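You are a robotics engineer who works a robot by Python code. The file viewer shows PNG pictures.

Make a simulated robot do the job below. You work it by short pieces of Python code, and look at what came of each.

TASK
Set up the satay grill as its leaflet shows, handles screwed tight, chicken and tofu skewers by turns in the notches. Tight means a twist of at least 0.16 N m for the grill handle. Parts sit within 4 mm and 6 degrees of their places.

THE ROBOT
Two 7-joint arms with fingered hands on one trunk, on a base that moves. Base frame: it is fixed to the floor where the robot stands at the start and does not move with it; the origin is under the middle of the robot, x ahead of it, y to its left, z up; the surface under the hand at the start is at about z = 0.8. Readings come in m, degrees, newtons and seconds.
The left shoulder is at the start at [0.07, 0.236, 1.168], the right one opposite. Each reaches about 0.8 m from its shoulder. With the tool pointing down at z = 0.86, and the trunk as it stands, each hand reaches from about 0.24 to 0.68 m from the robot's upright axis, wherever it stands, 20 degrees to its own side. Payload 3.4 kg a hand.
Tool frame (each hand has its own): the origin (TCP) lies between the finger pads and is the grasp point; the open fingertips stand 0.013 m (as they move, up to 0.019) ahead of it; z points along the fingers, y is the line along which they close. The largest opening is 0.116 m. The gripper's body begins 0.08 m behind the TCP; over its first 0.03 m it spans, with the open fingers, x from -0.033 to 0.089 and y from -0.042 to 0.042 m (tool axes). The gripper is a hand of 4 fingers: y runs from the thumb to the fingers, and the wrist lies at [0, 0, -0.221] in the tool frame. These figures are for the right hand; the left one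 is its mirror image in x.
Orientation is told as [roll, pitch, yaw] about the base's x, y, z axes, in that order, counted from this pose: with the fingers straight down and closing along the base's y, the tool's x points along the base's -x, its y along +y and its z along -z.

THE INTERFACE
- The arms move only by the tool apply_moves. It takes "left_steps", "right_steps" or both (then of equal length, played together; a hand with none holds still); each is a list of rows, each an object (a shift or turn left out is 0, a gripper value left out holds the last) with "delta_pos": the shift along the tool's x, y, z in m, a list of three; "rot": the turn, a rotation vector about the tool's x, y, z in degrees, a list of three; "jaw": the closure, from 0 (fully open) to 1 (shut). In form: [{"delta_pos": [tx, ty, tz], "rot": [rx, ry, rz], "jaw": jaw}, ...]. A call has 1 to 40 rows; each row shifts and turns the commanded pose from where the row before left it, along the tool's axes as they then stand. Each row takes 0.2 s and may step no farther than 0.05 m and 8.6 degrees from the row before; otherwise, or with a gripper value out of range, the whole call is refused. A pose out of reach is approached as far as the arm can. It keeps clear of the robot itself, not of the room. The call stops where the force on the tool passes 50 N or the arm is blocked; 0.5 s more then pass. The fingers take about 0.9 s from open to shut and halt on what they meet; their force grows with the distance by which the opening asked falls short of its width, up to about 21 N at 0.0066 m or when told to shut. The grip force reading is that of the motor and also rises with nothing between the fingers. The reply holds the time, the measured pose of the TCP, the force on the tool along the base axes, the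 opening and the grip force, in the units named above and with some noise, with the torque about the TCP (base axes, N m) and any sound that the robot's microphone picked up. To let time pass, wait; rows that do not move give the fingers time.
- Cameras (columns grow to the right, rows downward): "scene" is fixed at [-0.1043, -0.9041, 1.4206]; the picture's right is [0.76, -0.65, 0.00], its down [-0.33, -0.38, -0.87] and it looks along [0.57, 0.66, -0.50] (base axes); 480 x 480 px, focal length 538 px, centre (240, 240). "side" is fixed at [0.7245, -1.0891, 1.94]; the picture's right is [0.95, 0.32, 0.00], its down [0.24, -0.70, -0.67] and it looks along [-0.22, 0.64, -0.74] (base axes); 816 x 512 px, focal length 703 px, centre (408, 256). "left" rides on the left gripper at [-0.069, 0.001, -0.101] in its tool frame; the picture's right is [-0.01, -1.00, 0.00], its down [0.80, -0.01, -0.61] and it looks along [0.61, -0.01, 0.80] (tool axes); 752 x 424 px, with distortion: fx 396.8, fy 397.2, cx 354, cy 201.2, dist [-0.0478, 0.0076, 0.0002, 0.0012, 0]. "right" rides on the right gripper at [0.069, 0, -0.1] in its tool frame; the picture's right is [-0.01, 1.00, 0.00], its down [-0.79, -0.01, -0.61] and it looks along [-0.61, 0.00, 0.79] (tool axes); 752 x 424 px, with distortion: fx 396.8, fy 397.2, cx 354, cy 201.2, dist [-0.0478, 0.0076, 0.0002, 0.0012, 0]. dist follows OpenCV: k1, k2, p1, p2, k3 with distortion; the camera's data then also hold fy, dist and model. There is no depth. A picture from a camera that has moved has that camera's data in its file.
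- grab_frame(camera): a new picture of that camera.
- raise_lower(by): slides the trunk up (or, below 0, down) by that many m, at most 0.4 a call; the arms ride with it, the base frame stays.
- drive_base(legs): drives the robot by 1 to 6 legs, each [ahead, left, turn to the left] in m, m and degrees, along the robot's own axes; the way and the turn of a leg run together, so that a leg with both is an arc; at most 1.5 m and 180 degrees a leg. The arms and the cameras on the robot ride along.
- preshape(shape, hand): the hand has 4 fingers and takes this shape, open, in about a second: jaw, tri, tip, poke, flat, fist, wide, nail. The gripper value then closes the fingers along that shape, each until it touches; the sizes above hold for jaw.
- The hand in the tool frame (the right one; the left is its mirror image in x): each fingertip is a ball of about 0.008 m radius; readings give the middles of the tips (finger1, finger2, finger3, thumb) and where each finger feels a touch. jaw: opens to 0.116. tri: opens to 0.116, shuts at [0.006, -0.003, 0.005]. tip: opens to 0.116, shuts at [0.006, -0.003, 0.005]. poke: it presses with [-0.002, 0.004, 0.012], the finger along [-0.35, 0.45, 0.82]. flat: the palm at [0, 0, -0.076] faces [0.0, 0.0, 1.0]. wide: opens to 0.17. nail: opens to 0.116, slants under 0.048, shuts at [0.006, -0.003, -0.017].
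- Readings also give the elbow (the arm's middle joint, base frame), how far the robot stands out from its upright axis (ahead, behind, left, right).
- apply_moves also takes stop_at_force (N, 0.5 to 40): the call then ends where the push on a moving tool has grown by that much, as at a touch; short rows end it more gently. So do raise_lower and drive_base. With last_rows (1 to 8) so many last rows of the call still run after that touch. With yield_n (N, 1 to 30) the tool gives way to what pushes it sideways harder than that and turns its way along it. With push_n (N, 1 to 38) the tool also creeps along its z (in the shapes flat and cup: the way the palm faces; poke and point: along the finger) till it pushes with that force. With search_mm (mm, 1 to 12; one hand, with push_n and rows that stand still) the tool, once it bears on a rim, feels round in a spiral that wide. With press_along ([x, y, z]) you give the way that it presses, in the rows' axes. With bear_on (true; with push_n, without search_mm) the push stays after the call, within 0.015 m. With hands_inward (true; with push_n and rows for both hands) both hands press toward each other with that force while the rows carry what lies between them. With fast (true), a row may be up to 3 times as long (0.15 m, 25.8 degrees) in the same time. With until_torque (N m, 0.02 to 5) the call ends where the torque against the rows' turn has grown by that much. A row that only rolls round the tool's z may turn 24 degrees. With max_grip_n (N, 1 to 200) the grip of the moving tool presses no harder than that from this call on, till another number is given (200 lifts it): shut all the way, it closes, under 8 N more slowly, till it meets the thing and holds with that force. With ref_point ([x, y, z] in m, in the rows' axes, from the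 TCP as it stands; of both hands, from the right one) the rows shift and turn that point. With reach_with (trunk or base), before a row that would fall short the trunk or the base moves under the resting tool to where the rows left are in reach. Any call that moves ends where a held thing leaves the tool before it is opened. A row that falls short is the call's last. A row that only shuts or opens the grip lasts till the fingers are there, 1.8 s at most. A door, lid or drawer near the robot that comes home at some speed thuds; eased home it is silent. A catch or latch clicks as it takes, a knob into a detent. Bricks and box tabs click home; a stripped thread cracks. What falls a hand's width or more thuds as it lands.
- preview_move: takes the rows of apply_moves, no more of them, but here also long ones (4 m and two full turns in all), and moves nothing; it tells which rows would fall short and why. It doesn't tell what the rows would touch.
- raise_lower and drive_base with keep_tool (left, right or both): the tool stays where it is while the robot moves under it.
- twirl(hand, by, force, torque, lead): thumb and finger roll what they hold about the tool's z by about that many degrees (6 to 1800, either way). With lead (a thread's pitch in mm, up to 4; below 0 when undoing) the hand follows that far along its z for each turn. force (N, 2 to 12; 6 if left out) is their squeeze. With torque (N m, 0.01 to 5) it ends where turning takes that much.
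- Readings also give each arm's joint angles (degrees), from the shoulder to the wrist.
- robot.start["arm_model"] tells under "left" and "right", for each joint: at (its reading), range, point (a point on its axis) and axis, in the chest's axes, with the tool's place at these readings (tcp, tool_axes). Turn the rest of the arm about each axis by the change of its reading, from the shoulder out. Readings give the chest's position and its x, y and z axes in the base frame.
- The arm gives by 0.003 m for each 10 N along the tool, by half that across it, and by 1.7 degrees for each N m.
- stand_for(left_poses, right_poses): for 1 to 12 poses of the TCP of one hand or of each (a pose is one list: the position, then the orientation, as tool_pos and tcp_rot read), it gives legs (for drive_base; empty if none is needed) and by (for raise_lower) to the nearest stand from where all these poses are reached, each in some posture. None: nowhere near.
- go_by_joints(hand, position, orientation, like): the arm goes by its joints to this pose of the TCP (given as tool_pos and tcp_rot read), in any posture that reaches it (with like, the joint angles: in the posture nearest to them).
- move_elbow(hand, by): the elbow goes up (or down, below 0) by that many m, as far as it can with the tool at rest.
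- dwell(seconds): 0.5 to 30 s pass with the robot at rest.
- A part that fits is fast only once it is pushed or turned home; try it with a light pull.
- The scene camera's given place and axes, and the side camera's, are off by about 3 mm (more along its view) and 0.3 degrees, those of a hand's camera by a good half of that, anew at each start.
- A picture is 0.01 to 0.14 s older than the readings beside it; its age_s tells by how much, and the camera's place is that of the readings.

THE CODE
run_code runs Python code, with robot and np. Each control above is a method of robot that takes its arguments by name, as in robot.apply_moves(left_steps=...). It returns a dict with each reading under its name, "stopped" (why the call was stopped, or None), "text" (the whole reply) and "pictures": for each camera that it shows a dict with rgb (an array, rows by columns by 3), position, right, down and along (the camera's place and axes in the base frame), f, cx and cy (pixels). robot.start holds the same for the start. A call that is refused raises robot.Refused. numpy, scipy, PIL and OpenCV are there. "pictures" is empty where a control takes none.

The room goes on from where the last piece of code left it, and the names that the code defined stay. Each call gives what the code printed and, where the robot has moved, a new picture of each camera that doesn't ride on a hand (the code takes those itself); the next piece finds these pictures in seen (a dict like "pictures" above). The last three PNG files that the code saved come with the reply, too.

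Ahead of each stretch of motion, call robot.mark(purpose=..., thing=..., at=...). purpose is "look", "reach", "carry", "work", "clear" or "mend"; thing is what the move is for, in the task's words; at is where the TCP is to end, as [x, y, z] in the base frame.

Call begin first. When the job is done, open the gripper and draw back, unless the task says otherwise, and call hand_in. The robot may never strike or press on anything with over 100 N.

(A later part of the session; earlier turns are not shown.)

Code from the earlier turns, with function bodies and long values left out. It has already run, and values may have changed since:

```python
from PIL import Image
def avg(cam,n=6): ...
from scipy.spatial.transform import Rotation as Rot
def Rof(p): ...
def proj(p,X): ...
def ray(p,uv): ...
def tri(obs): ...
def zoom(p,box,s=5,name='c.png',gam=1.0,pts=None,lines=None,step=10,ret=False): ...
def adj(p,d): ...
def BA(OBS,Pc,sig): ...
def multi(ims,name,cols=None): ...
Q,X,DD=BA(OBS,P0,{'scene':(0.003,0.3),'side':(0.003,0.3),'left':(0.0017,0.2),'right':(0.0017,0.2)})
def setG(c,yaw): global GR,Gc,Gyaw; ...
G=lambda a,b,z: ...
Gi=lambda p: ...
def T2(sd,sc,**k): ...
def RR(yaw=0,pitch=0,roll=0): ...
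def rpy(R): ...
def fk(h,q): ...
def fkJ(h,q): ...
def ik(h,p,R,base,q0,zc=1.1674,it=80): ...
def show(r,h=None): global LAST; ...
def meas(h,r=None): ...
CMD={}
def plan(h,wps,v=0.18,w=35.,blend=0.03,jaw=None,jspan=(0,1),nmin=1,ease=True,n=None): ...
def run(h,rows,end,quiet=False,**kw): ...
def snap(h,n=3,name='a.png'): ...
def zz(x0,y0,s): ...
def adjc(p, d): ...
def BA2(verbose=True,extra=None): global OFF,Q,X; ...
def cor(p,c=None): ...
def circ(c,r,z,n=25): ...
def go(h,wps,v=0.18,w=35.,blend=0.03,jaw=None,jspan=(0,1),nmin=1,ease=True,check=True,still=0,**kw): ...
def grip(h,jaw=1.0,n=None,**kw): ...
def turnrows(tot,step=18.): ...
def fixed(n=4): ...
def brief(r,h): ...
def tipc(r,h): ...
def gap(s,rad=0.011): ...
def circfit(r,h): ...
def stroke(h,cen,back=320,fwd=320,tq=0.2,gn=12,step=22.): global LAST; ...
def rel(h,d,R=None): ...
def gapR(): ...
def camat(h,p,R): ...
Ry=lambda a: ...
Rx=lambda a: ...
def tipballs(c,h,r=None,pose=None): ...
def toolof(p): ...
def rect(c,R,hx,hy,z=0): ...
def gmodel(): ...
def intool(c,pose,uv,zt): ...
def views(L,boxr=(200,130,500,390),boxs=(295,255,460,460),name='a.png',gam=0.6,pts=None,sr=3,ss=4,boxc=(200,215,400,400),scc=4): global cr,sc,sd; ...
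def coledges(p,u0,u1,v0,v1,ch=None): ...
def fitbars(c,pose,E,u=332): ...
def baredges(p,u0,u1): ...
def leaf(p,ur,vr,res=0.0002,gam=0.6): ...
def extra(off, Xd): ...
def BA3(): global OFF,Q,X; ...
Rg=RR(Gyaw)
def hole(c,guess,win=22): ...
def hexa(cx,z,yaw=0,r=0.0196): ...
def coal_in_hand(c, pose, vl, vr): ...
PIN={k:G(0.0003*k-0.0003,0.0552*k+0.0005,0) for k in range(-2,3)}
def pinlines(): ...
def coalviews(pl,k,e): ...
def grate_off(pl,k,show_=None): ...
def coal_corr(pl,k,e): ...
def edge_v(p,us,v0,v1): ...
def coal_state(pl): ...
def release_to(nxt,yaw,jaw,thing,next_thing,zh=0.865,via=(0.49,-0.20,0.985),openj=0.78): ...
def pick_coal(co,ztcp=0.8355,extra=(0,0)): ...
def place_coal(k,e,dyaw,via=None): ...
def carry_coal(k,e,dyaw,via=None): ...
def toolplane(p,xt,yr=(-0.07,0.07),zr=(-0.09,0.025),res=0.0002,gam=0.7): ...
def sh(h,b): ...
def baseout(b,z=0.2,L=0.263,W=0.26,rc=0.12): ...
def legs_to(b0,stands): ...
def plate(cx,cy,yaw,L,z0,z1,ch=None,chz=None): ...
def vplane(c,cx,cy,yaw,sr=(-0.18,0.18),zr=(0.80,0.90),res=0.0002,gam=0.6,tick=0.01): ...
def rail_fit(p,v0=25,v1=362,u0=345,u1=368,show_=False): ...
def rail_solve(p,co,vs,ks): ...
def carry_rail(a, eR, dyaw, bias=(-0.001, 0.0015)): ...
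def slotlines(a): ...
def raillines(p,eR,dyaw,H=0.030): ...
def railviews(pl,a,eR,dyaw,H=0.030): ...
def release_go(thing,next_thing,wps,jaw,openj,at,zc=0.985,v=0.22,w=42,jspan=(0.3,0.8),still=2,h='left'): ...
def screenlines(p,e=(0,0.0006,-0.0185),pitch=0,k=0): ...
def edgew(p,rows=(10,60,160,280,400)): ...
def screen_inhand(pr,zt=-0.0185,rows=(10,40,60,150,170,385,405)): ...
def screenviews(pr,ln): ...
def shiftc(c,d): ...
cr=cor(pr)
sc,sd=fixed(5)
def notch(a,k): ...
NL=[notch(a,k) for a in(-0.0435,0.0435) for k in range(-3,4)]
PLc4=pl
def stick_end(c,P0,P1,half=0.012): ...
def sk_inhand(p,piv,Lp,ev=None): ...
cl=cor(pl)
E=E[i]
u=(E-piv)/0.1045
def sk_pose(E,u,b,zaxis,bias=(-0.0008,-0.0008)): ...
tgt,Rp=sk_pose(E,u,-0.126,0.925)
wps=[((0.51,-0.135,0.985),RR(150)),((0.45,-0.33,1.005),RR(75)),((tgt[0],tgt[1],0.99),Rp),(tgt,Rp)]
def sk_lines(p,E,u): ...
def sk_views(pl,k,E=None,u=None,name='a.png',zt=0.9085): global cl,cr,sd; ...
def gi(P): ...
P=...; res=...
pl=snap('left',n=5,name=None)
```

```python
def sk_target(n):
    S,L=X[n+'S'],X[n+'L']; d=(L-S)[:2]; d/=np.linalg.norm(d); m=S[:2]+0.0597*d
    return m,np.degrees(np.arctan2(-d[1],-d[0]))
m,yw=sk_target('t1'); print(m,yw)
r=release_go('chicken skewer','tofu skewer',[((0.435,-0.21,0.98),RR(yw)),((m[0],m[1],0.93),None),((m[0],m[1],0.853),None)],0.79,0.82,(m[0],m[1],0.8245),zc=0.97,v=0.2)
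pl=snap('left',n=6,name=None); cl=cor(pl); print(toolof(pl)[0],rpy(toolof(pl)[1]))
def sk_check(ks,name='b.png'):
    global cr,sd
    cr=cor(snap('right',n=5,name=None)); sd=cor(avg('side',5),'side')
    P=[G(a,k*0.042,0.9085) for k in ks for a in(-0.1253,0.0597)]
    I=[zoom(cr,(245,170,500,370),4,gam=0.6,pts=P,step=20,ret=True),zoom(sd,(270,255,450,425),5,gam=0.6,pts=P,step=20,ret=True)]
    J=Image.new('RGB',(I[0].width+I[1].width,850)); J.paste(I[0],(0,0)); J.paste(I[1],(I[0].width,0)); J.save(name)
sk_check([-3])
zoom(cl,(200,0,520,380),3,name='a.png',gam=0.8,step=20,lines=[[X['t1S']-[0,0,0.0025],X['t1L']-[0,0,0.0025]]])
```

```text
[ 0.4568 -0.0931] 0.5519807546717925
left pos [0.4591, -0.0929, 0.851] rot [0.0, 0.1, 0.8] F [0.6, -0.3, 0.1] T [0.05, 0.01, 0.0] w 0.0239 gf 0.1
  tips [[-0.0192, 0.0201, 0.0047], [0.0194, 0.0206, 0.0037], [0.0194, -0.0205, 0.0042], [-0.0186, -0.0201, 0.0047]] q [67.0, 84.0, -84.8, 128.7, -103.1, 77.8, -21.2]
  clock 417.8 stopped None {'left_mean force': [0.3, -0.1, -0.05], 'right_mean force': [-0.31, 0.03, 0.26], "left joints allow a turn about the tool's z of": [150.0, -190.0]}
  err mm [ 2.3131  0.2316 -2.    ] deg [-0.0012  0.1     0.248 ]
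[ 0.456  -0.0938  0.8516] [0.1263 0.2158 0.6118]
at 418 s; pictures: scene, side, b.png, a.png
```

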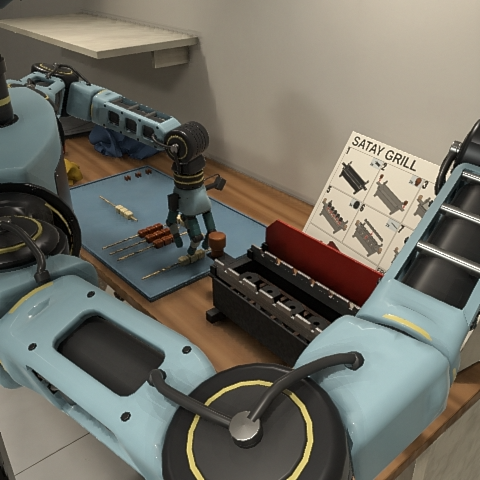

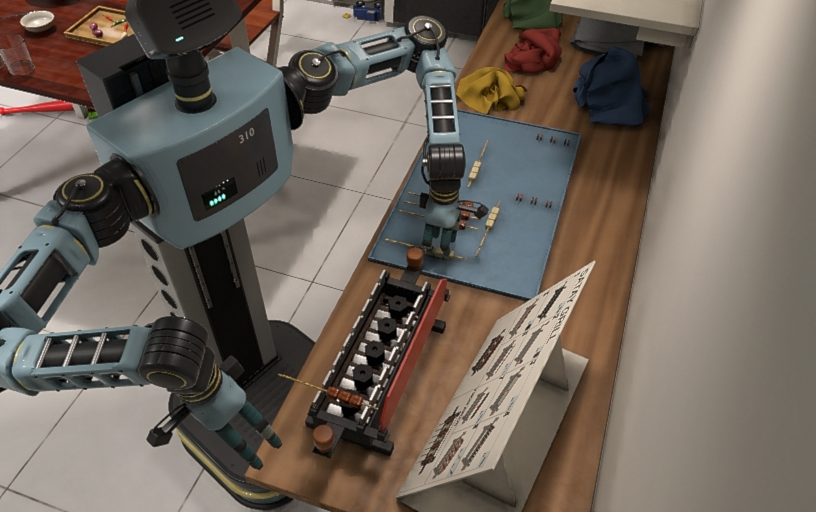

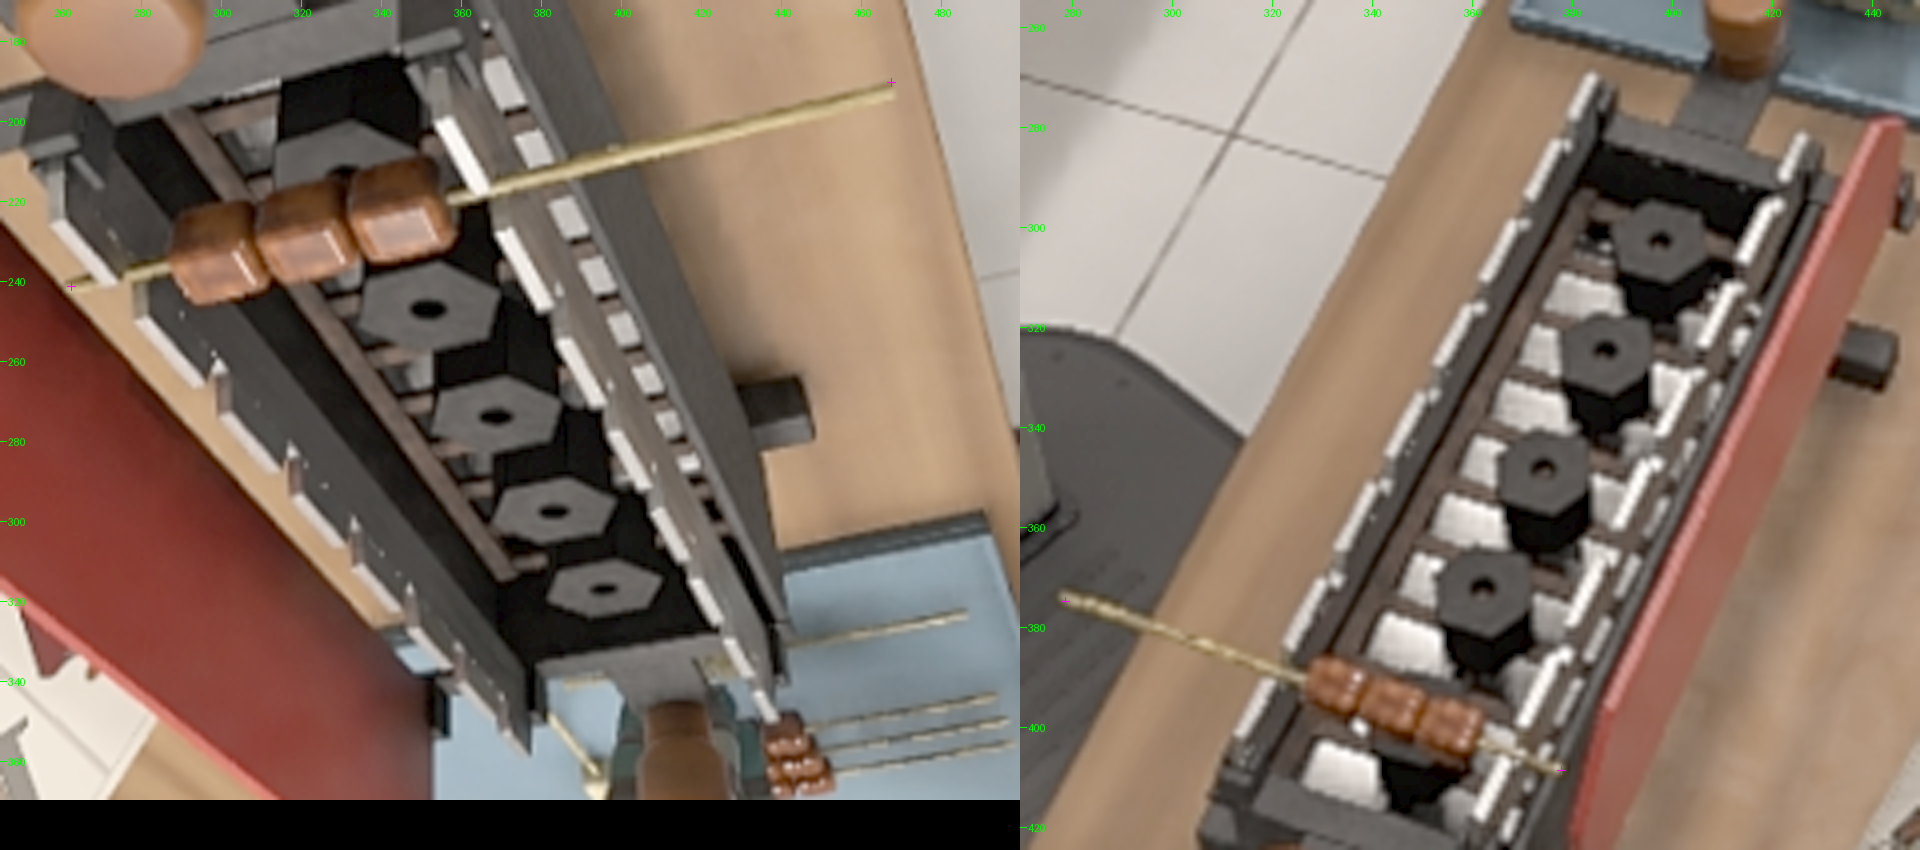

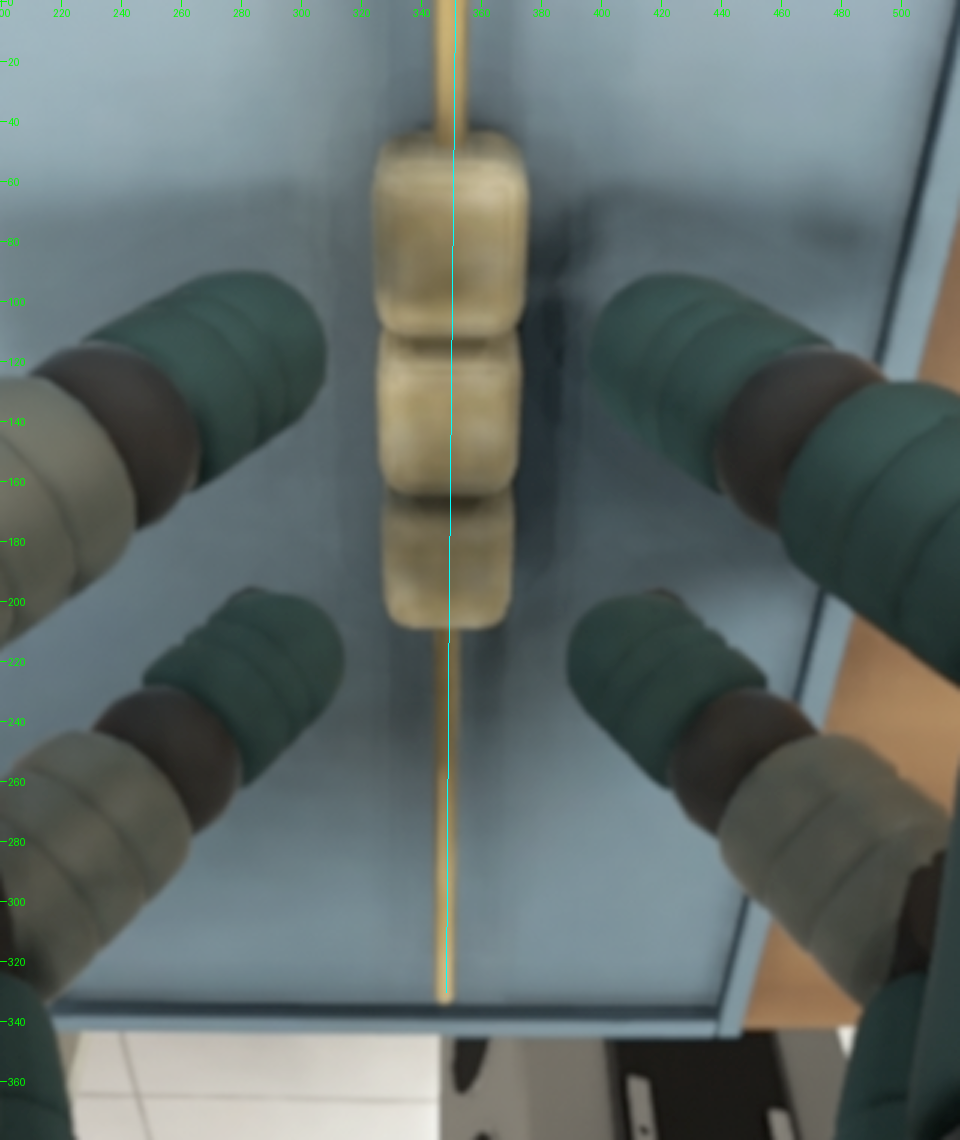

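```python
from scipy.optimize import least_squares
def sk_fit(p,edges,vend,us,P=0.0214,hl=0.0100,hw=0.0083,rc=0.0035,zfix=None,lean=0):
    """edges: {cube index(-1,0,1): row of its far top outline}; vend: row of the long end; us: [(u,v,height over axis)] points on the middle line"""
    c=cor(p); pt,Rt=toolof(p); o=Rt.T@(c['position']-pt); uc=np.mean([a[0] for a in us])
    def ang(v): d=(ray(c,[[uc,v]])@Rt)[0]; return np.arctan2(d[0],d[2])
    def f(x):
        x0,z=x[0],(x[1] if zfix is None else zfix); r=[]
        for i,v in edges.items():
            dx,dz=x0+i*P+hl-rc-o[0],z-hw+rc-o[2]; r.append(np.arctan2(dx,dz)+np.arcsin(rc/np.hypot(dx,dz))-ang(v))
        r.append(np.arctan2(x0+0.1253-o[0],z-0.0013-o[2])-ang(vend)); return np.array(r)*400
    s=least_squares(f,[0,0.02]); x0,z=s.x[0],(s.x[1] if zfix is None else zfix)
    Y=np.array([intool(c,(pt,Rt),[[u,v]],z-h)[0] for u,v,h in us]); ln=np.polyfit(Y[:,0],Y[:,1],1)
    print('meat centre x %.1f y %.1f z %.1f yaw %.2f'%(x0*1e3,np.polyval(ln,x0)*1e3,z*1e3,np.degrees(ln[0])),'res',s.fun.round(2),'axis world z %.4f'%(pt+Rt@[x0,0,z])[2])
    return np.array([x0,np.polyval(ln,x0),z]),ln[0]
sk_fit(PLc4,{0:49.5,1:112},281.8,[(355.6,115,0),(353.5,281,0)])
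e_,s_,w_=stick_end(cl,X['t1L']+[0.07,0.0006,-0.0025],X['t1L']-[0,0,0.0025]); print(e_,s_)
mc,k_=sk_fit(pl,{-1:111.5,0:164.5,1:209},e_[1],[(350,20,0),(s_[0],s_[1],0),(e_[0],e_[1],0)])
```

```text
meat centre x -39.5 y -1.2 z 38.2 yaw -0.18 res [ 0.19 -0.26  0.1 ] axis world z 0.8155
[347.6202 333.7052] [348.4394 239.0087]
meat centre x 2.5 y 1.0 z 36.6 yaw 0.10 res [ 0.11 -0.14 -0.02  0.07] axis world z 0.8150
at 418 s; pictures: none, as the robot has not moved
```

```python
def sk_pick(mc,thing,at,H=0.008,lift=0.025,n=6):
    R_=CMD['left'][1]; d=R_@np.array([mc[0],mc[1],mc[2]-H])
    r=go('left',[rel('left',(d[0],d[1],-0.01)),rel('left',d)],v=0.06,blend=0.004)
    r=run('left',[{'jaw':1.0}]*3,CMD['left'],max_grip_n=n)
    robot.mark(purpose='carry',thing=thing,at=[float(a) for a in at])
    r=go('left',[rel('left',(0,0,lift))],v=0.06,still=1)
    pl=snap('left',n=5,name=None); print(toolof(pl)[0]); zoom(cor(pl),(260,0,450,424),3,name='a.png',gam=0.8,step=10); return pl
pl=sk_pick(mc,'tofu skewer',G(0,-0.084,0.914))
```

```text
left pos [0.4561, -0.0914, 0.8254] rot [0.0, 0.1, 0.7] F [0.5, -0.8, 1.0] T [0.01, 0.01, -0.01] w 0.0239 gf 0.0
  tips [[-0.0192, 0.0201, 0.0047], [0.0194, 0.0206, 0.0037], [0.0194, -0.0205, 0.0042], [-0.0186, -0.0201, 0.0047]] q [63.8, 82.7, -86.8, 127.0, -106.8, 74.0, -20.6]
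  clock 419.1 stopped None {"left joints allow a turn about the tool's z of": [150.0, -190.0]}
  err mm [1.8408 0.7517 0.982 ] deg [-0.0011  0.1     0.148 ]
left pos [0.4561, -0.0913, 0.8252] rot [0.0, 0.1, 0.7] F [-0.4, -0.6, -0.2] T [-0.01, -0.02, 0.02] w 0.0126 gf 6.1
  tips [[-0.019, 0.0158, 0.005], [0.0194, 0.0137, 0.004], [0.0185, -0.0136, 0.0036], [-0.019, -0.0135, 0.0049]] q [63.8, 82.7, -86.8, 127.0, -106.9, 74.0, -20.6]
  clock 420.5 stopped None {'left_mean force': [-0.08, 0.0, 0.1], 'left_touch': [[-0.0202, 0.0099, 0.0053], [0.0177, 0.0082, 0.0029], [0.0197, -0.0081, 0.0042], [-0.0181, -0.0077, 0.005]], 'right_mean force': [-0.14, -0.07, 0.07], "left joints allow a turn about the tool's z of": [150.0, -190.0]}
  err mm [1.8408 0.8517 0.782 ] deg [-0.0011  0.1     0.148 ]
left pos [0.455, -0.0927, 0.8488] rot [0.0, 0.1, 0.7] F [0.0, -0.6, 0.2] T [-0.04, 0.03, 0.0] w 0.0126 gf 6.6
  tips [[-0.019, 0.0158, 0.005], [0.0194, 0.0137, 0.004], [0.0185, -0.0136, 0.0036], [-0.019, -0.0135, 0.0049]] q [65.7, 84.2, -84.4, 129.0, -103.8, 77.2, -21.0]
  clock 421.9 stopped None {'left_touch': [[-0.0191, 0.0104, 0.005], [0.0182, 0.0086, 0.0042], [0.0194, -0.0079, 0.004], [-0.0178, -0.0067, 0.0055]], "left joints allow a turn about the tool's z of": [150.0, -190.0]}
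  err mm [ 0.7408 -0.5483 -0.618 ] deg [-0.0011  0.1     0.148 ]
[ 0.4558 -0.093   0.8477]
at 422 s; pictures: scene, side, a.png
```

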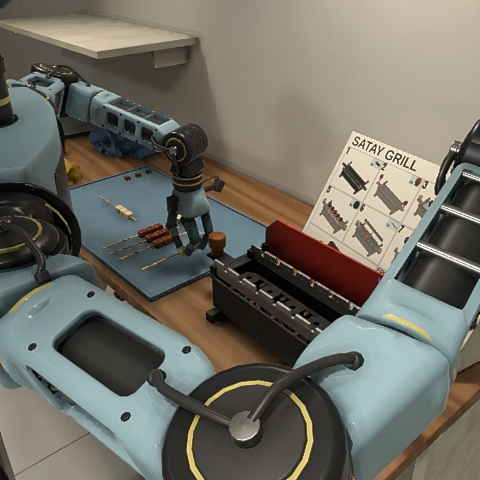

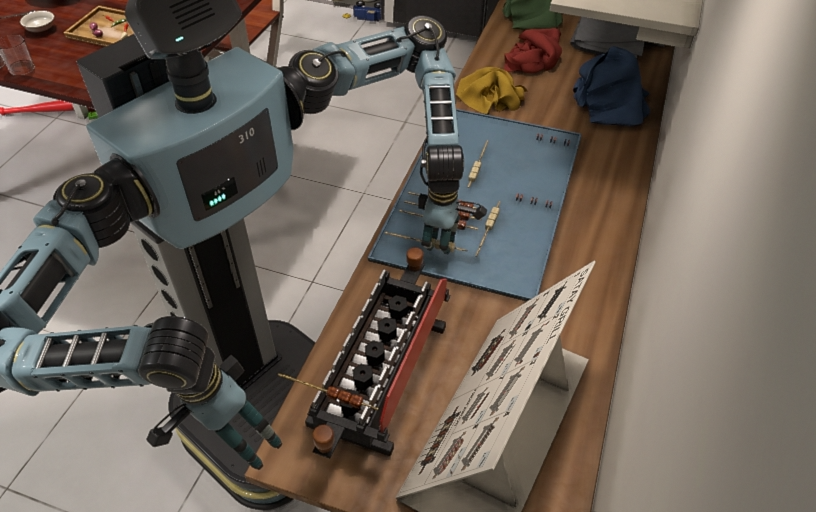

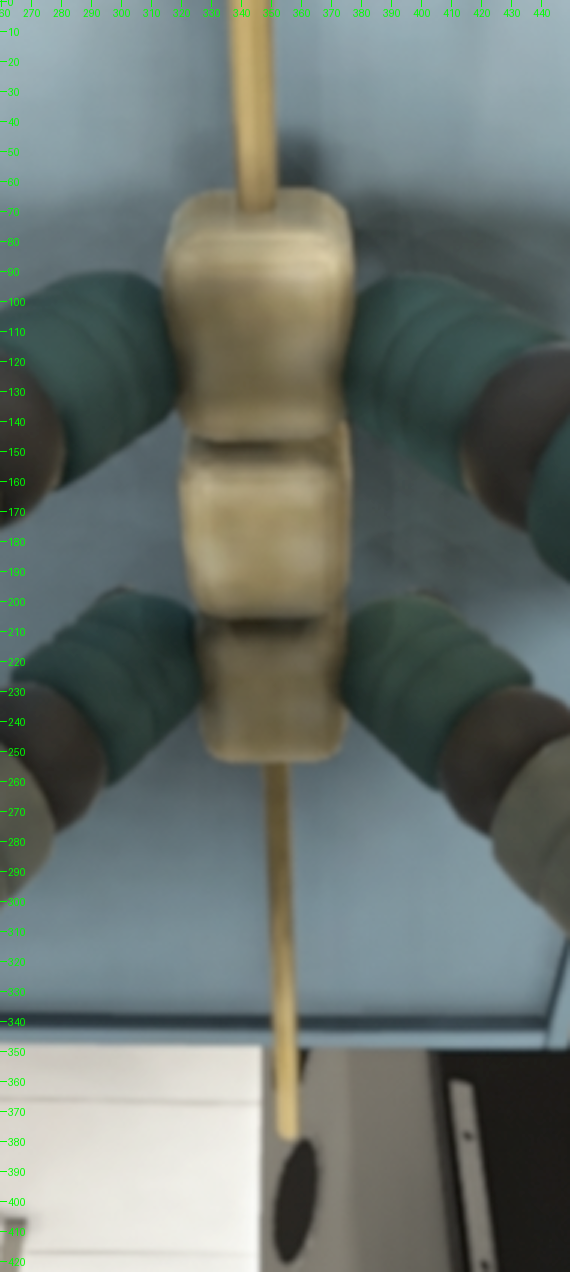

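```python
mc,k_=sk_fit(pl,{-1:146,0:205.5,1:253},379,[(344.3,30,0),(352.3,270,0),(355.3,376,0)])
def sk_Eu(mc,k_): u=np.array([1,k_,0.]); u/=np.linalg.norm(u); return mc+0.1253*u,u
E,u=sk_Eu(mc,k_)
def sk_carry(k,E,u,bias=(-0.001,0.001),via=(0.43,-0.21,0.985),roll=0,Rv=None):
    tgt,Rp=sk_pose(E,u,k*0.042,0.924,bias)
    if roll:
        Rr=Rot.from_rotvec(np.radians(roll)*(Rg@[1,0,0])).as_matrix(); A=tgt+Rp@E; Rp=Rr@Rp; tgt=A-Rp@E
    p0=CMD['left'][0]; v_=np.array(via); up=p0+0.35*(v_-p0); up[2]=0.965
    wps=[(up,None),(via,Rv),((tgt[0],tgt[1],0.98),Rp),(tgt,Rp)]
    r=go('left',wps,v=0.18,w=40,blend=0.035,still=2)
    pl=snap('left',n=5,name=None); print('off',(toolof(pl)[0]-tgt)*1000,rpy(toolof(pl)[1]),rpy(Rp))
    sk_views(pl,k,E,u); zoom(shiftc(cl,(0.001,-0.001,0.003)),(0,0,752,340),2,name='b.png',gam=0.6,lines=NL,step=20)
    return pl
pl=sk_carry(-2,E,u)
```

```text
meat centre x 0.3 y 0.9 z 8.7 yaw -1.79 res [-0.14 -0.26  0.72 -0.45] axis world z 0.8390
left pos [0.4267, -0.4992, 0.9323] rot [-0.3, -0.1, -3.5] F [0.0, -0.1, 0.5] T [0.0, -0.01, -0.02] w 0.0125 gf 6.7
  tips [[-0.0185, 0.0151, 0.0048], [0.0185, 0.0139, 0.0038], [0.0185, -0.0136, 0.0036], [-0.019, -0.013, 0.0047]] q [85.6, -1.0, -85.8, 69.5, -95.8, 92.1, -1.1]
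  clock 426.7 stopped None {'left_mean force': [0.21, -0.18, -0.57], 'left_touch': [[-0.0182, 0.0095, 0.005], [0.0178, 0.0088, 0.0032], [0.0185, -0.0079, 0.0041], [-0.0185, -0.0072, 0.005]], 'right_mean force': [0.1, 0.18, -0.1], "left joints allow a turn about the tool's z of": [170.0, -170.0]}
  err mm [ 0.2725  0.2788 -0.3994] deg [-0.3056 -0.0814  0.0554]
off [ 1.6665 -0.0003  0.0166] [-0.3696  0.0912 -3.5397] [ 0.      0.     -3.5556]
at 427 s; pictures: scene, side, a.png, b.png
```

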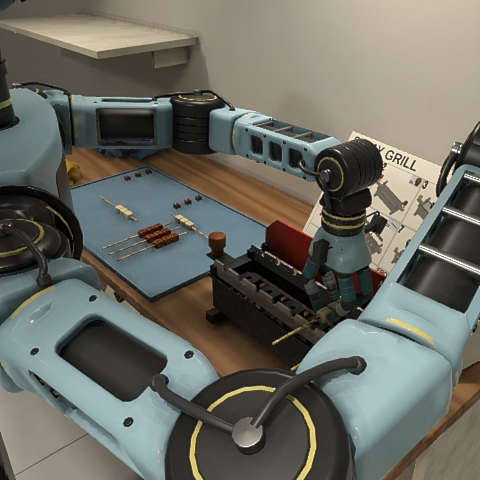

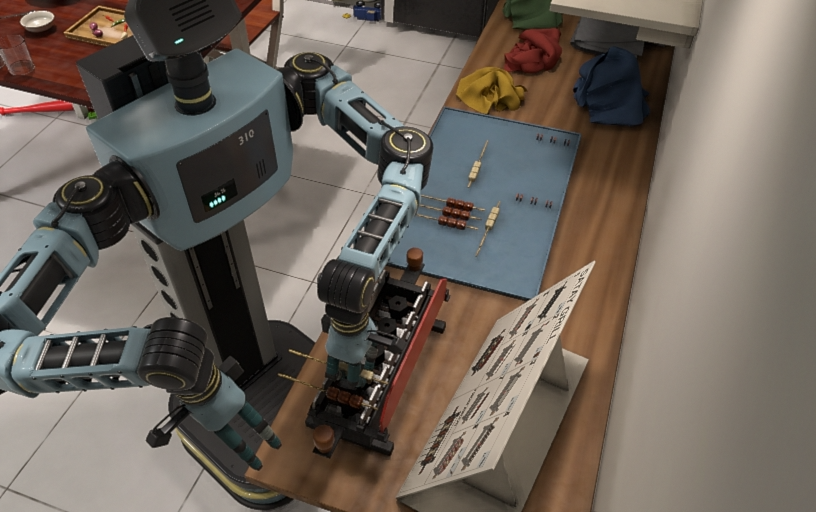

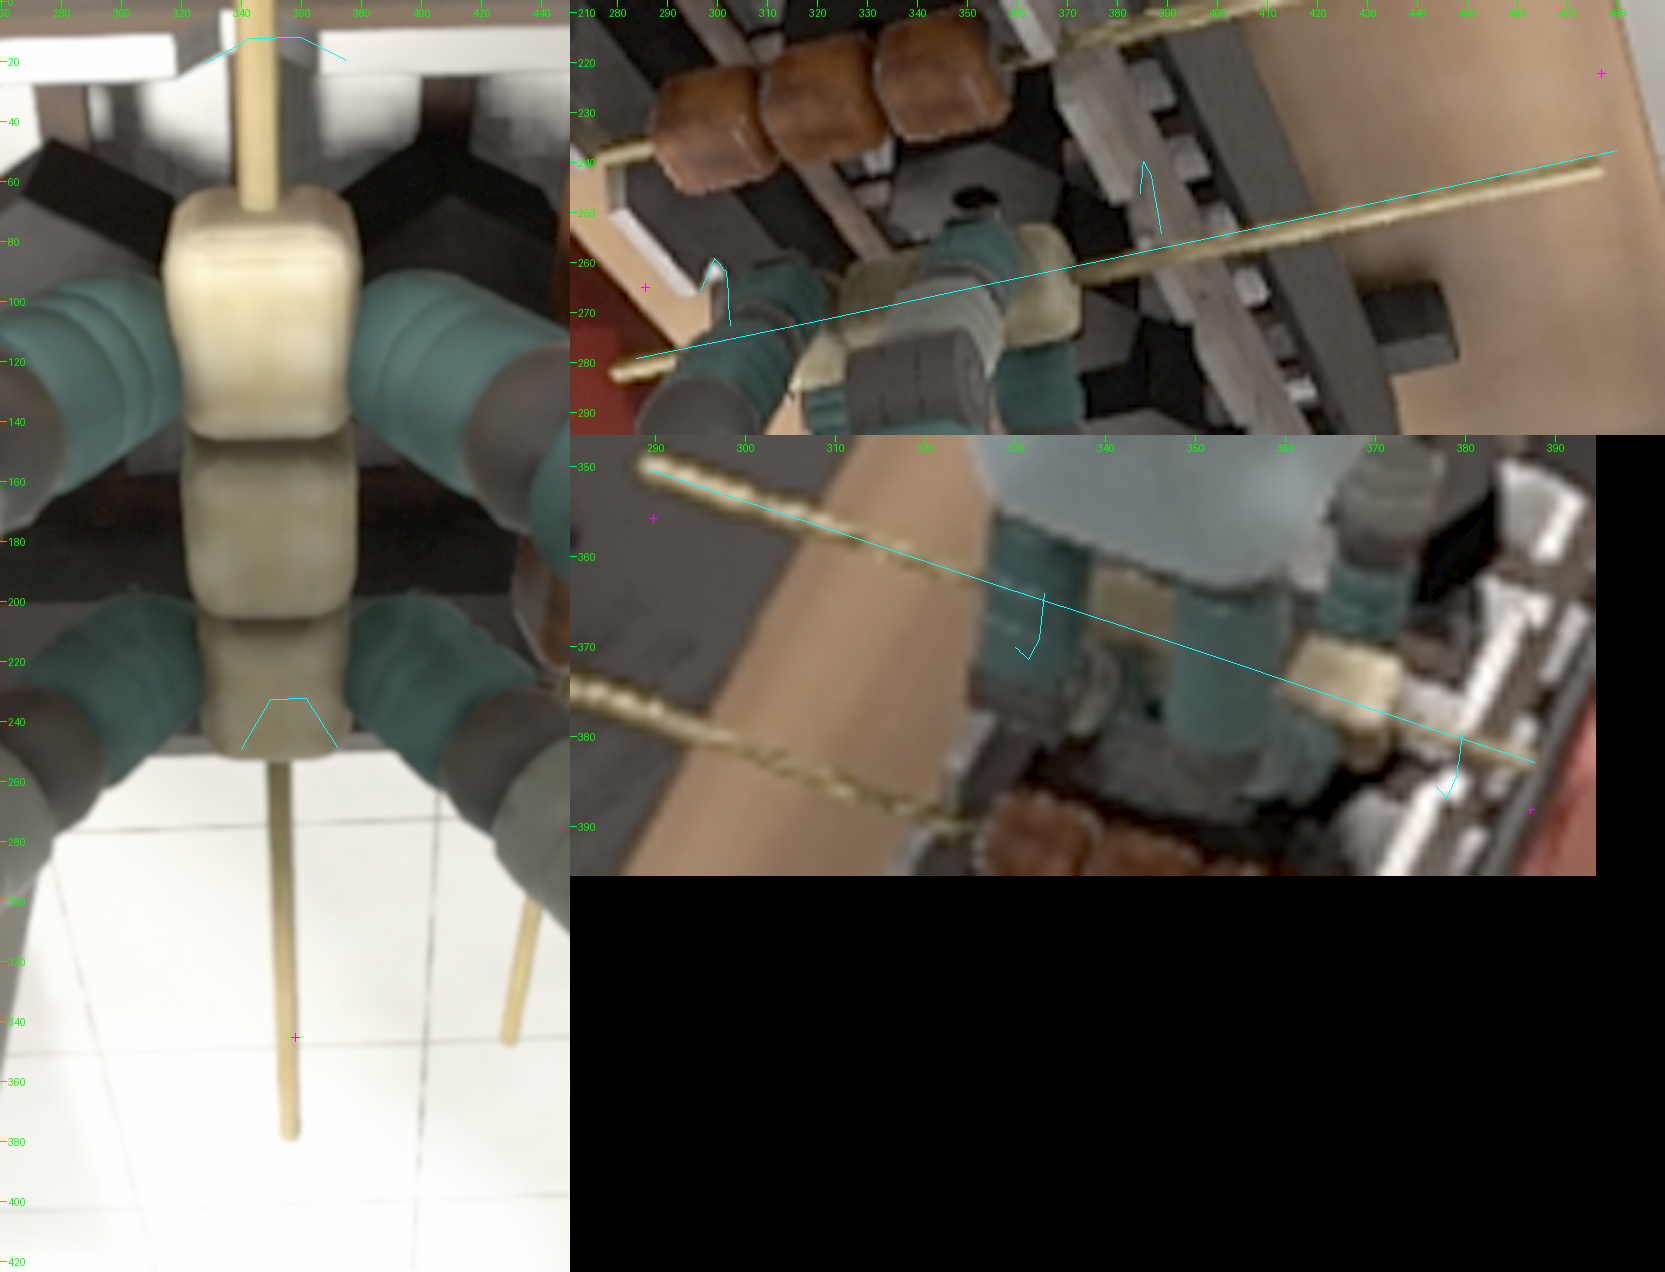

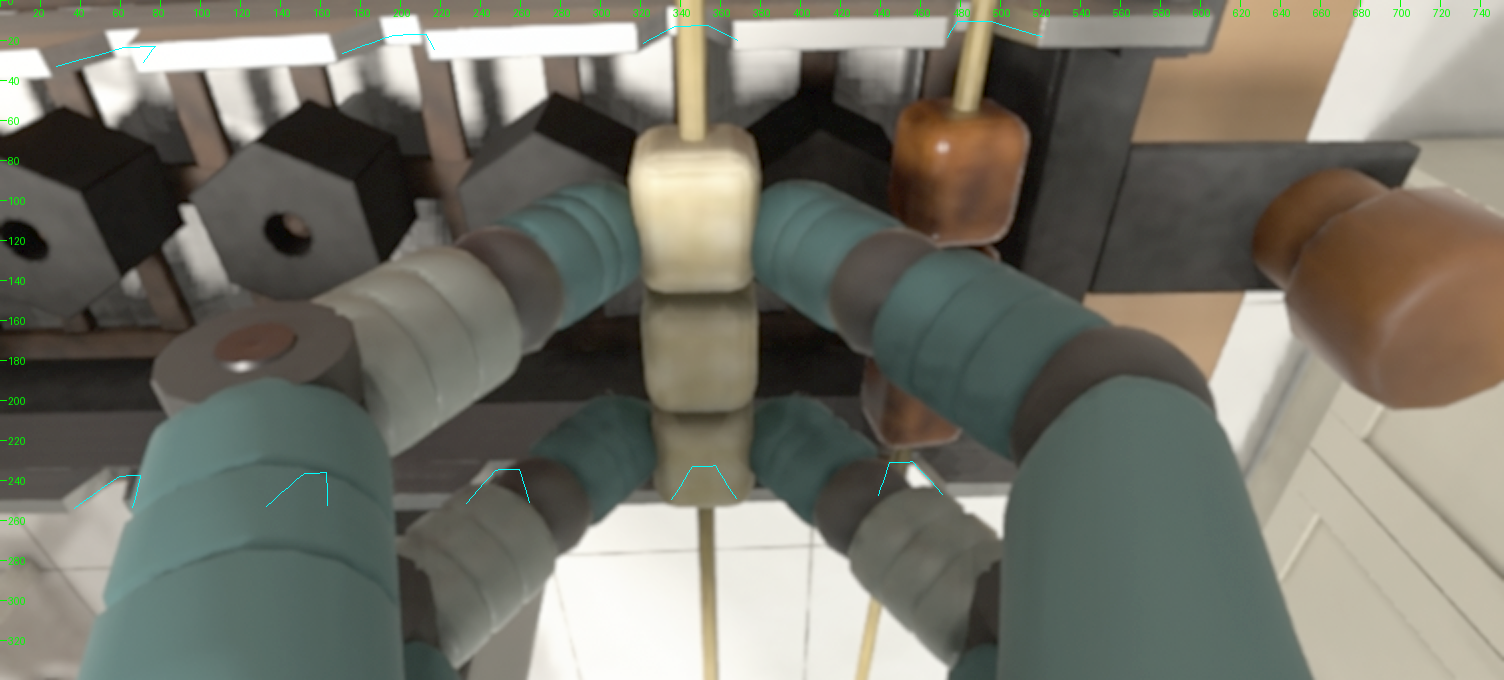

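```python
from scipy.spatial import ConvexHull
SPH=np.array([[np.cos(a)*np.cos(b),np.sin(a)*np.cos(b),np.sin(b)] for a in np.linspace(0,2*np.pi,24,endpoint=False) for b in np.linspace(-1.5,1.5,11)])
def cube_pts(C,R_,hl=0.010,hw=0.0083,rc=0.0035):
    K=np.array([[sx*(hl-rc),sy*(hw-rc),sz*(hw-rc)] for sx in(-1,1) for sy in(-1,1) for sz in(-1,1)])
    return C+((K[:,None]+rc*SPH[None]).reshape(-1,3))@R_.T
def cube_lines(c,a0,b,z,roll,hl=0.010,hw=0.0083,rc=0.0035):
    R_=Rg@Rot.from_euler('x',roll,degrees=True).as_matrix(); L=[]
    for i in(-1,0,1):
        C=G(a0+i*0.0214,b,z); P=cube_pts(C,R_); h=ConvexHull(proj(c,P)).vertices; L.append(P[np.r_[h,h[0]]])
        L.append([C+R_@np.array([sx*(hl-rc),sy*(hw-rc),hw]) for sx,sy in((-1,-1),(-1,1),(1,1),(1,-1),(-1,-1))])
    return L
c2=shiftc(cl,(0.0013,-0.0018,0.003))
ims=[]
for ro in(None,-20,0,20,40):
    L=None if ro is None else cube_lines(c2,0,-0.126,0.9085,ro)
    ims.append(zoom(c2,(435,35,525,135),4,gam=0.6,lines=L,ret=True,step=100))
for ro in(None,-20,0,20,40):
    L=None if ro is None else cube_lines(cr,0,-0.126,0.9092,ro)
    ims.append(zoom(cr,(280,200,365,255),4,gam=0.6,lines=L,ret=True,step=100))
multi(ims,'a.png',cols=5)
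```

```text
at 427 s; pictures: a.png
```

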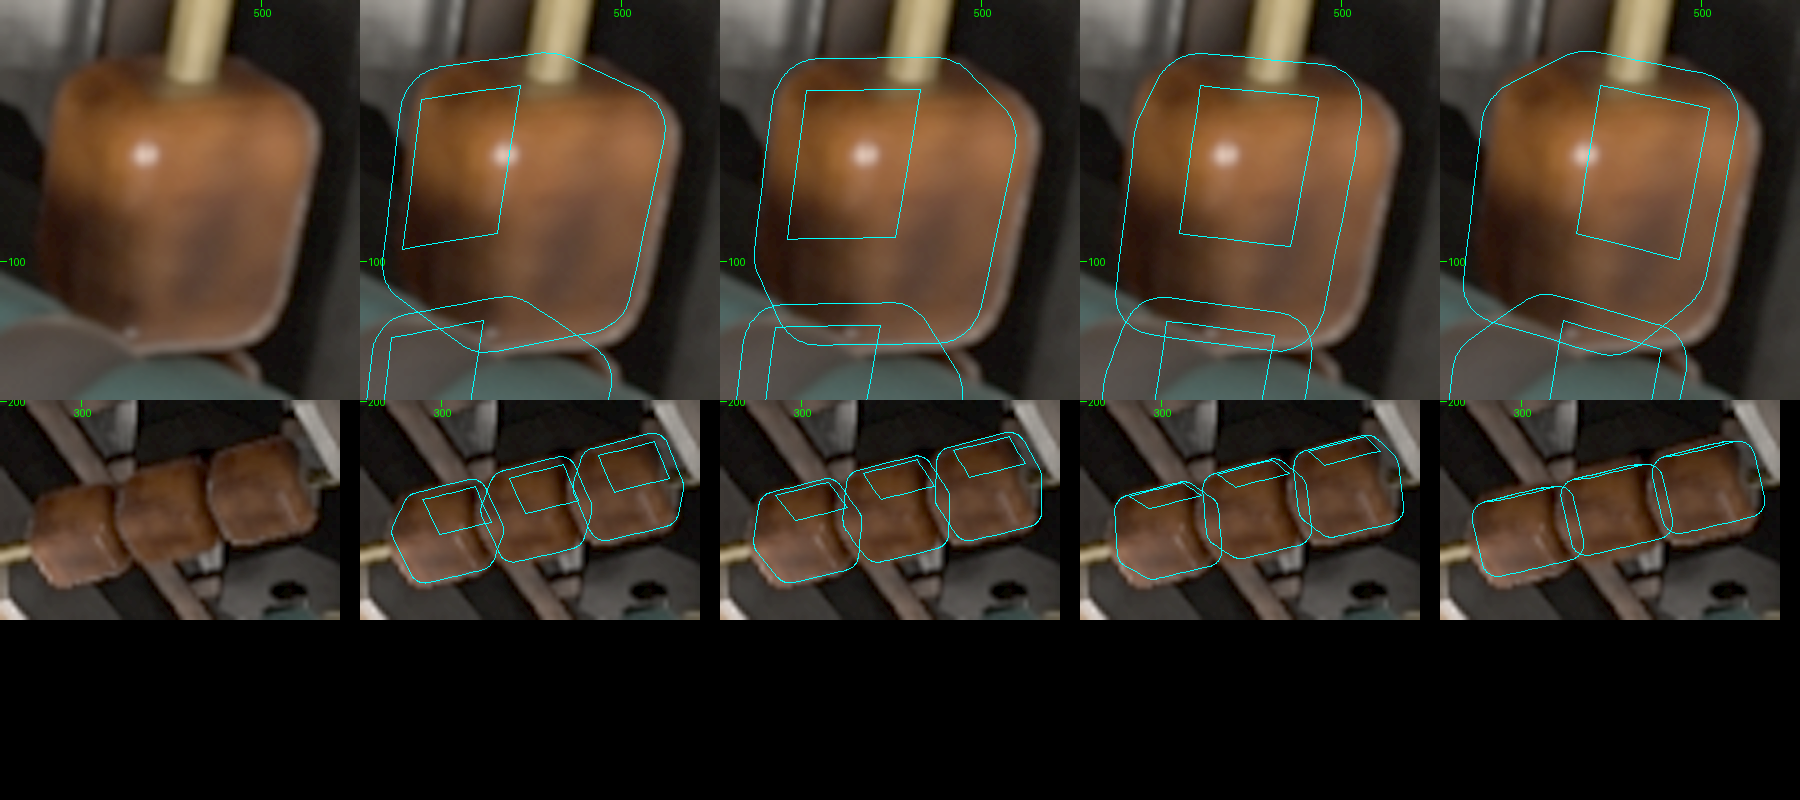

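```python
def sk_lower(k,da,db,dz=0.0195,dyaw=0):
    d=Rg@np.array([da,db,0]); Rn=Rot.from_euler('z',dyaw,degrees=True).as_matrix()@CMD['left'][1]
    r=go('left',[rel('left',(d[0],d[1],-0.006),Rn),rel('left',(d[0],d[1],-dz))],v=0.018,blend=0.002,stop_at_force=2.2)
    pl=snap('left',n=5,name=None); print(toolof(pl)[0],rpy(toolof(pl)[1])); sk_views(pl,k,E,u); return pl
pl=sk_lower(-2,-0.001,0.0013)
```

```text
left pos [0.429, -0.4992, 0.9139] rot [-0.3, -0.1, -3.5] F [-0.2, -0.4, 0.5] T [0.02, -0.03, -0.01] w 0.0125 gf 6.3
  tips [[-0.0185, 0.0151, 0.0048], [0.0185, 0.0139, 0.0038], [0.0185, -0.0136, 0.0036], [-0.019, -0.013, 0.0047]] q [84.1, -0.7, -87.0, 69.4, -96.8, 90.4, -1.4]
  clock 429.2 stopped stopped in row 8 (left hand): the force on the tool changed by as much as was asked; the commanded pose now lies on the row's line, as far along as the tool got {'left_touch': [[-0.0185, 0.0101, 0.0051], [0.018, 0.0091, 0.0042], [0.0199, -0.0079, 0.0038], [-0.0179, -0.0065, 0.0049]], "left joints allow a turn about the tool's z of": [170.0, -170.0], 'stopped in row 8 (left hand)': "the force on the tool changed by as much as was asked; the commanded pose now lies on the row's line, as far along as the tool got"}
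  text: ["left joints allow a turn about the tool's z of: [170.0, -170.0]", "stopped in row 8 (left hand): the force on the tool changed by as much as was asked; the commanded pose now lies on the row's line, as far along as the tool got"]
[ 0.4275 -0.4993  0.9144] [-0.3141 -0.0543 -3.6031]
at 429 s; pictures: scene, side, a.png
```

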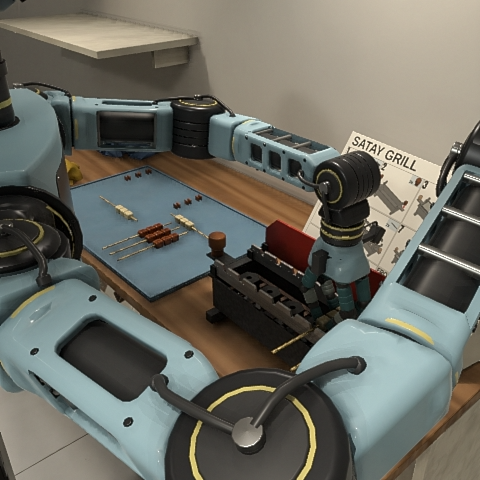

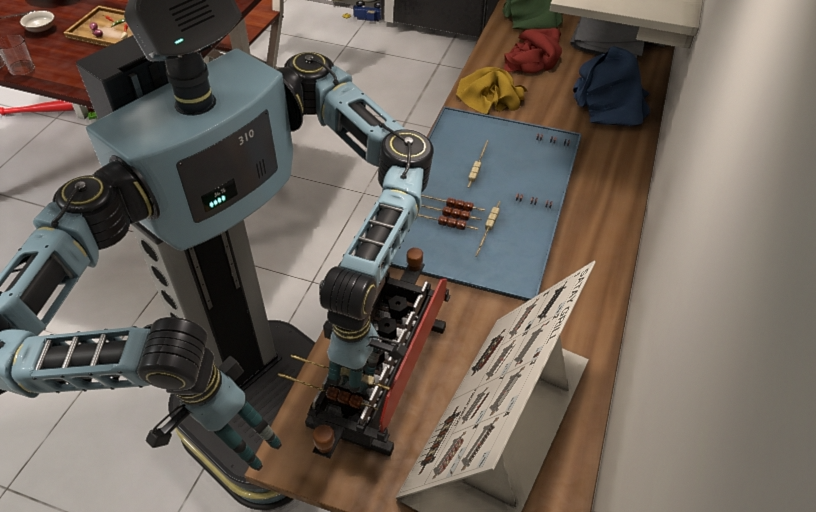

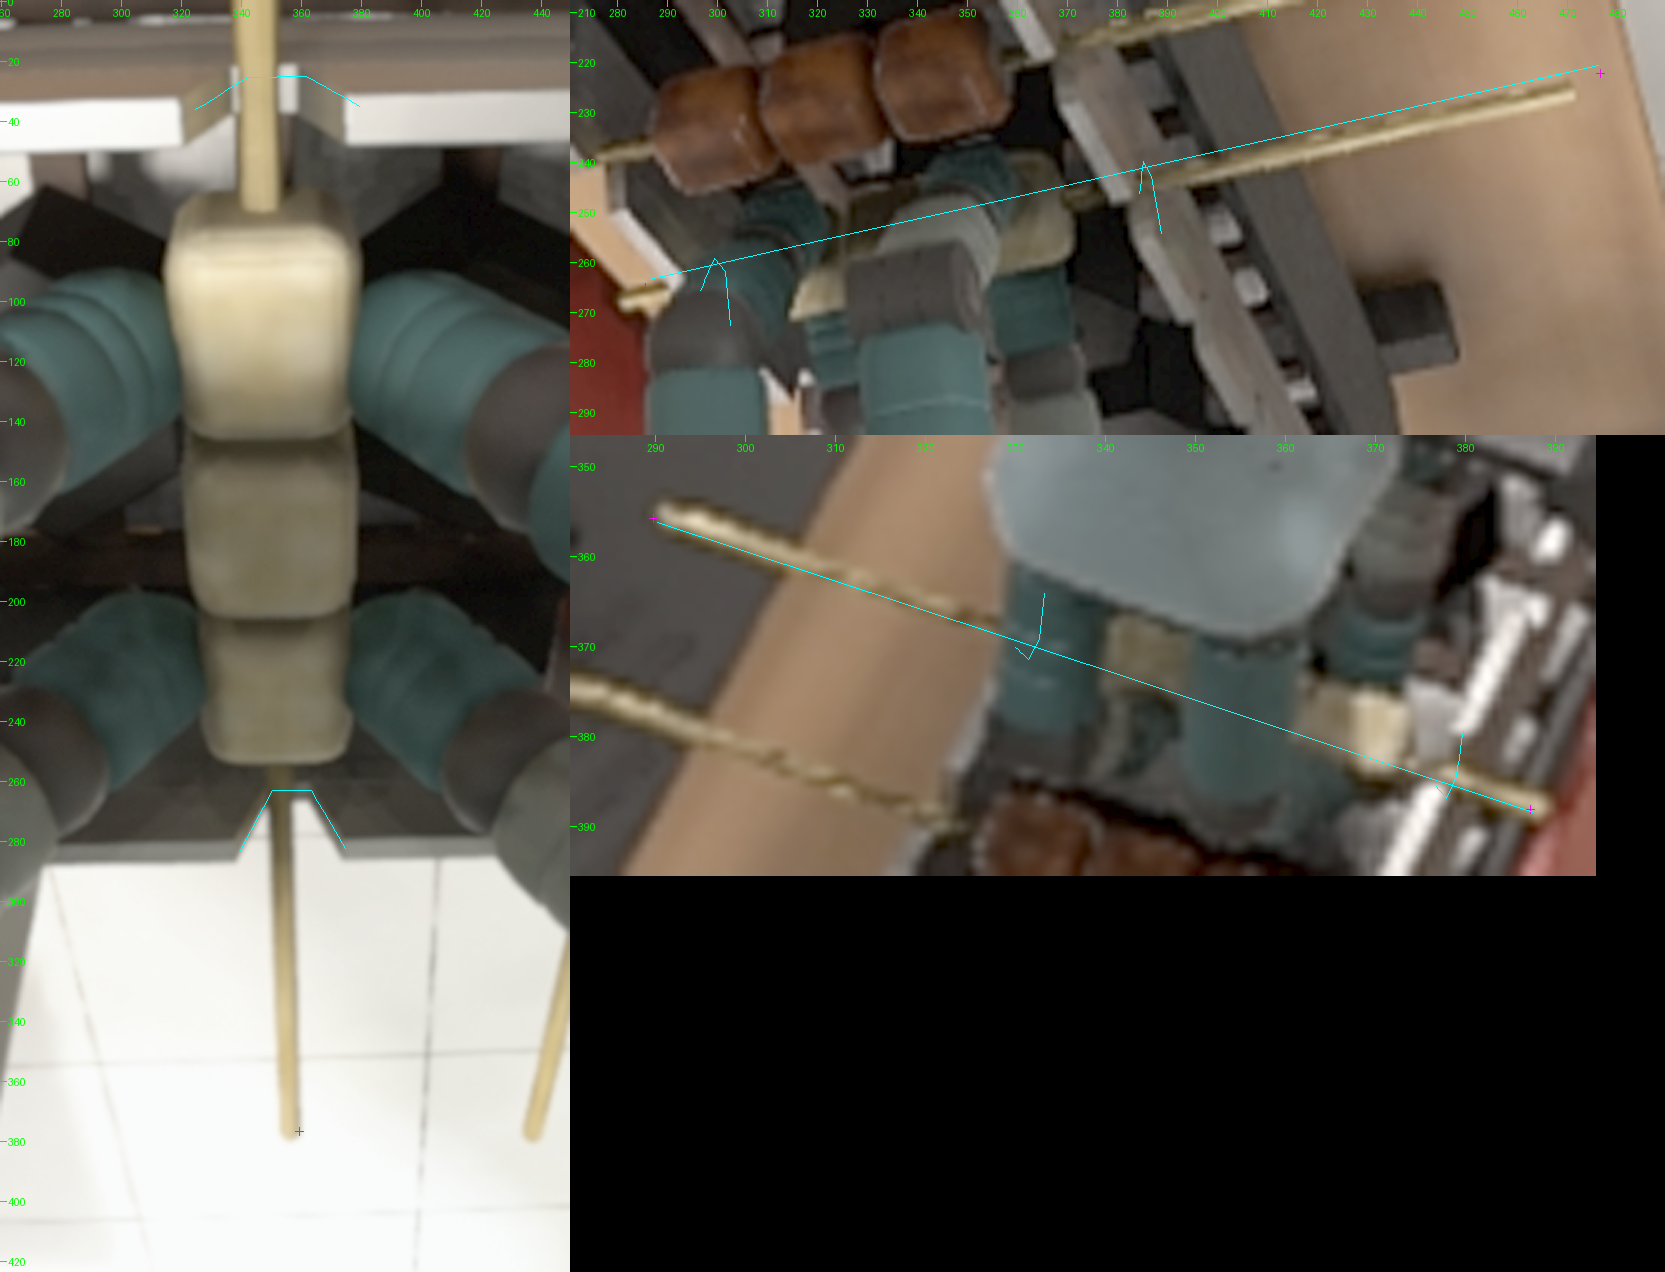

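```python
def rails_in_tool(p,far,near,ztop=None):
    """far, near: pixel of the notch's middle on the rail's top face (mid thickness)"""
    c=cor(p); pose=toolof(p)
    zs=np.arange(-0.02,0.05,0.0001); D=[np.linalg.norm(np.diff(intool(c,pose,[far,near],z),axis=0)) for z in zs]; z=zs[np.argmin(np.abs(np.array(D)-0.087))]
    for zz in ([z] if ztop is None else [z,ztop]):
        P=intool(c,pose,[far,near],zz); print('rail top z %.1f'%(zz*1e3),'mid',(P.mean(0)*1e3).round(1),'spacing %.1f'%(np.linalg.norm(P[1]-P[0])*1e3),'notch y',(P[:,1]*1e3).round(1),'yaw %.2f'%np.degrees((P[1,1]-P[0,1])/0.087))
    return P
zoom(cl,(300,10,400,70),10,name='a.png',gam=0.8); zoom(cl,(310,245,400,300),10,name='b.png',gam=0.5)
rails_in_tool(pl,(347.5,40.3),(356.3,283.3),0.0087-0.0085)
print(mc,k_)
```

```text
rail top z 1.4 mid [ 2.6 -0.4  1.4] spacing 87.0 notch y [ 1.4 -2.2] yaw -2.32
rail top z 0.2 mid [ 1.7 -0.4  0.2] spacing 86.0 notch y [ 1.4 -2.1] yaw -2.29
[0.0003 0.0009 0.0087] -0.031199324844120958
at 429 s; pictures: a.png, b.png
```

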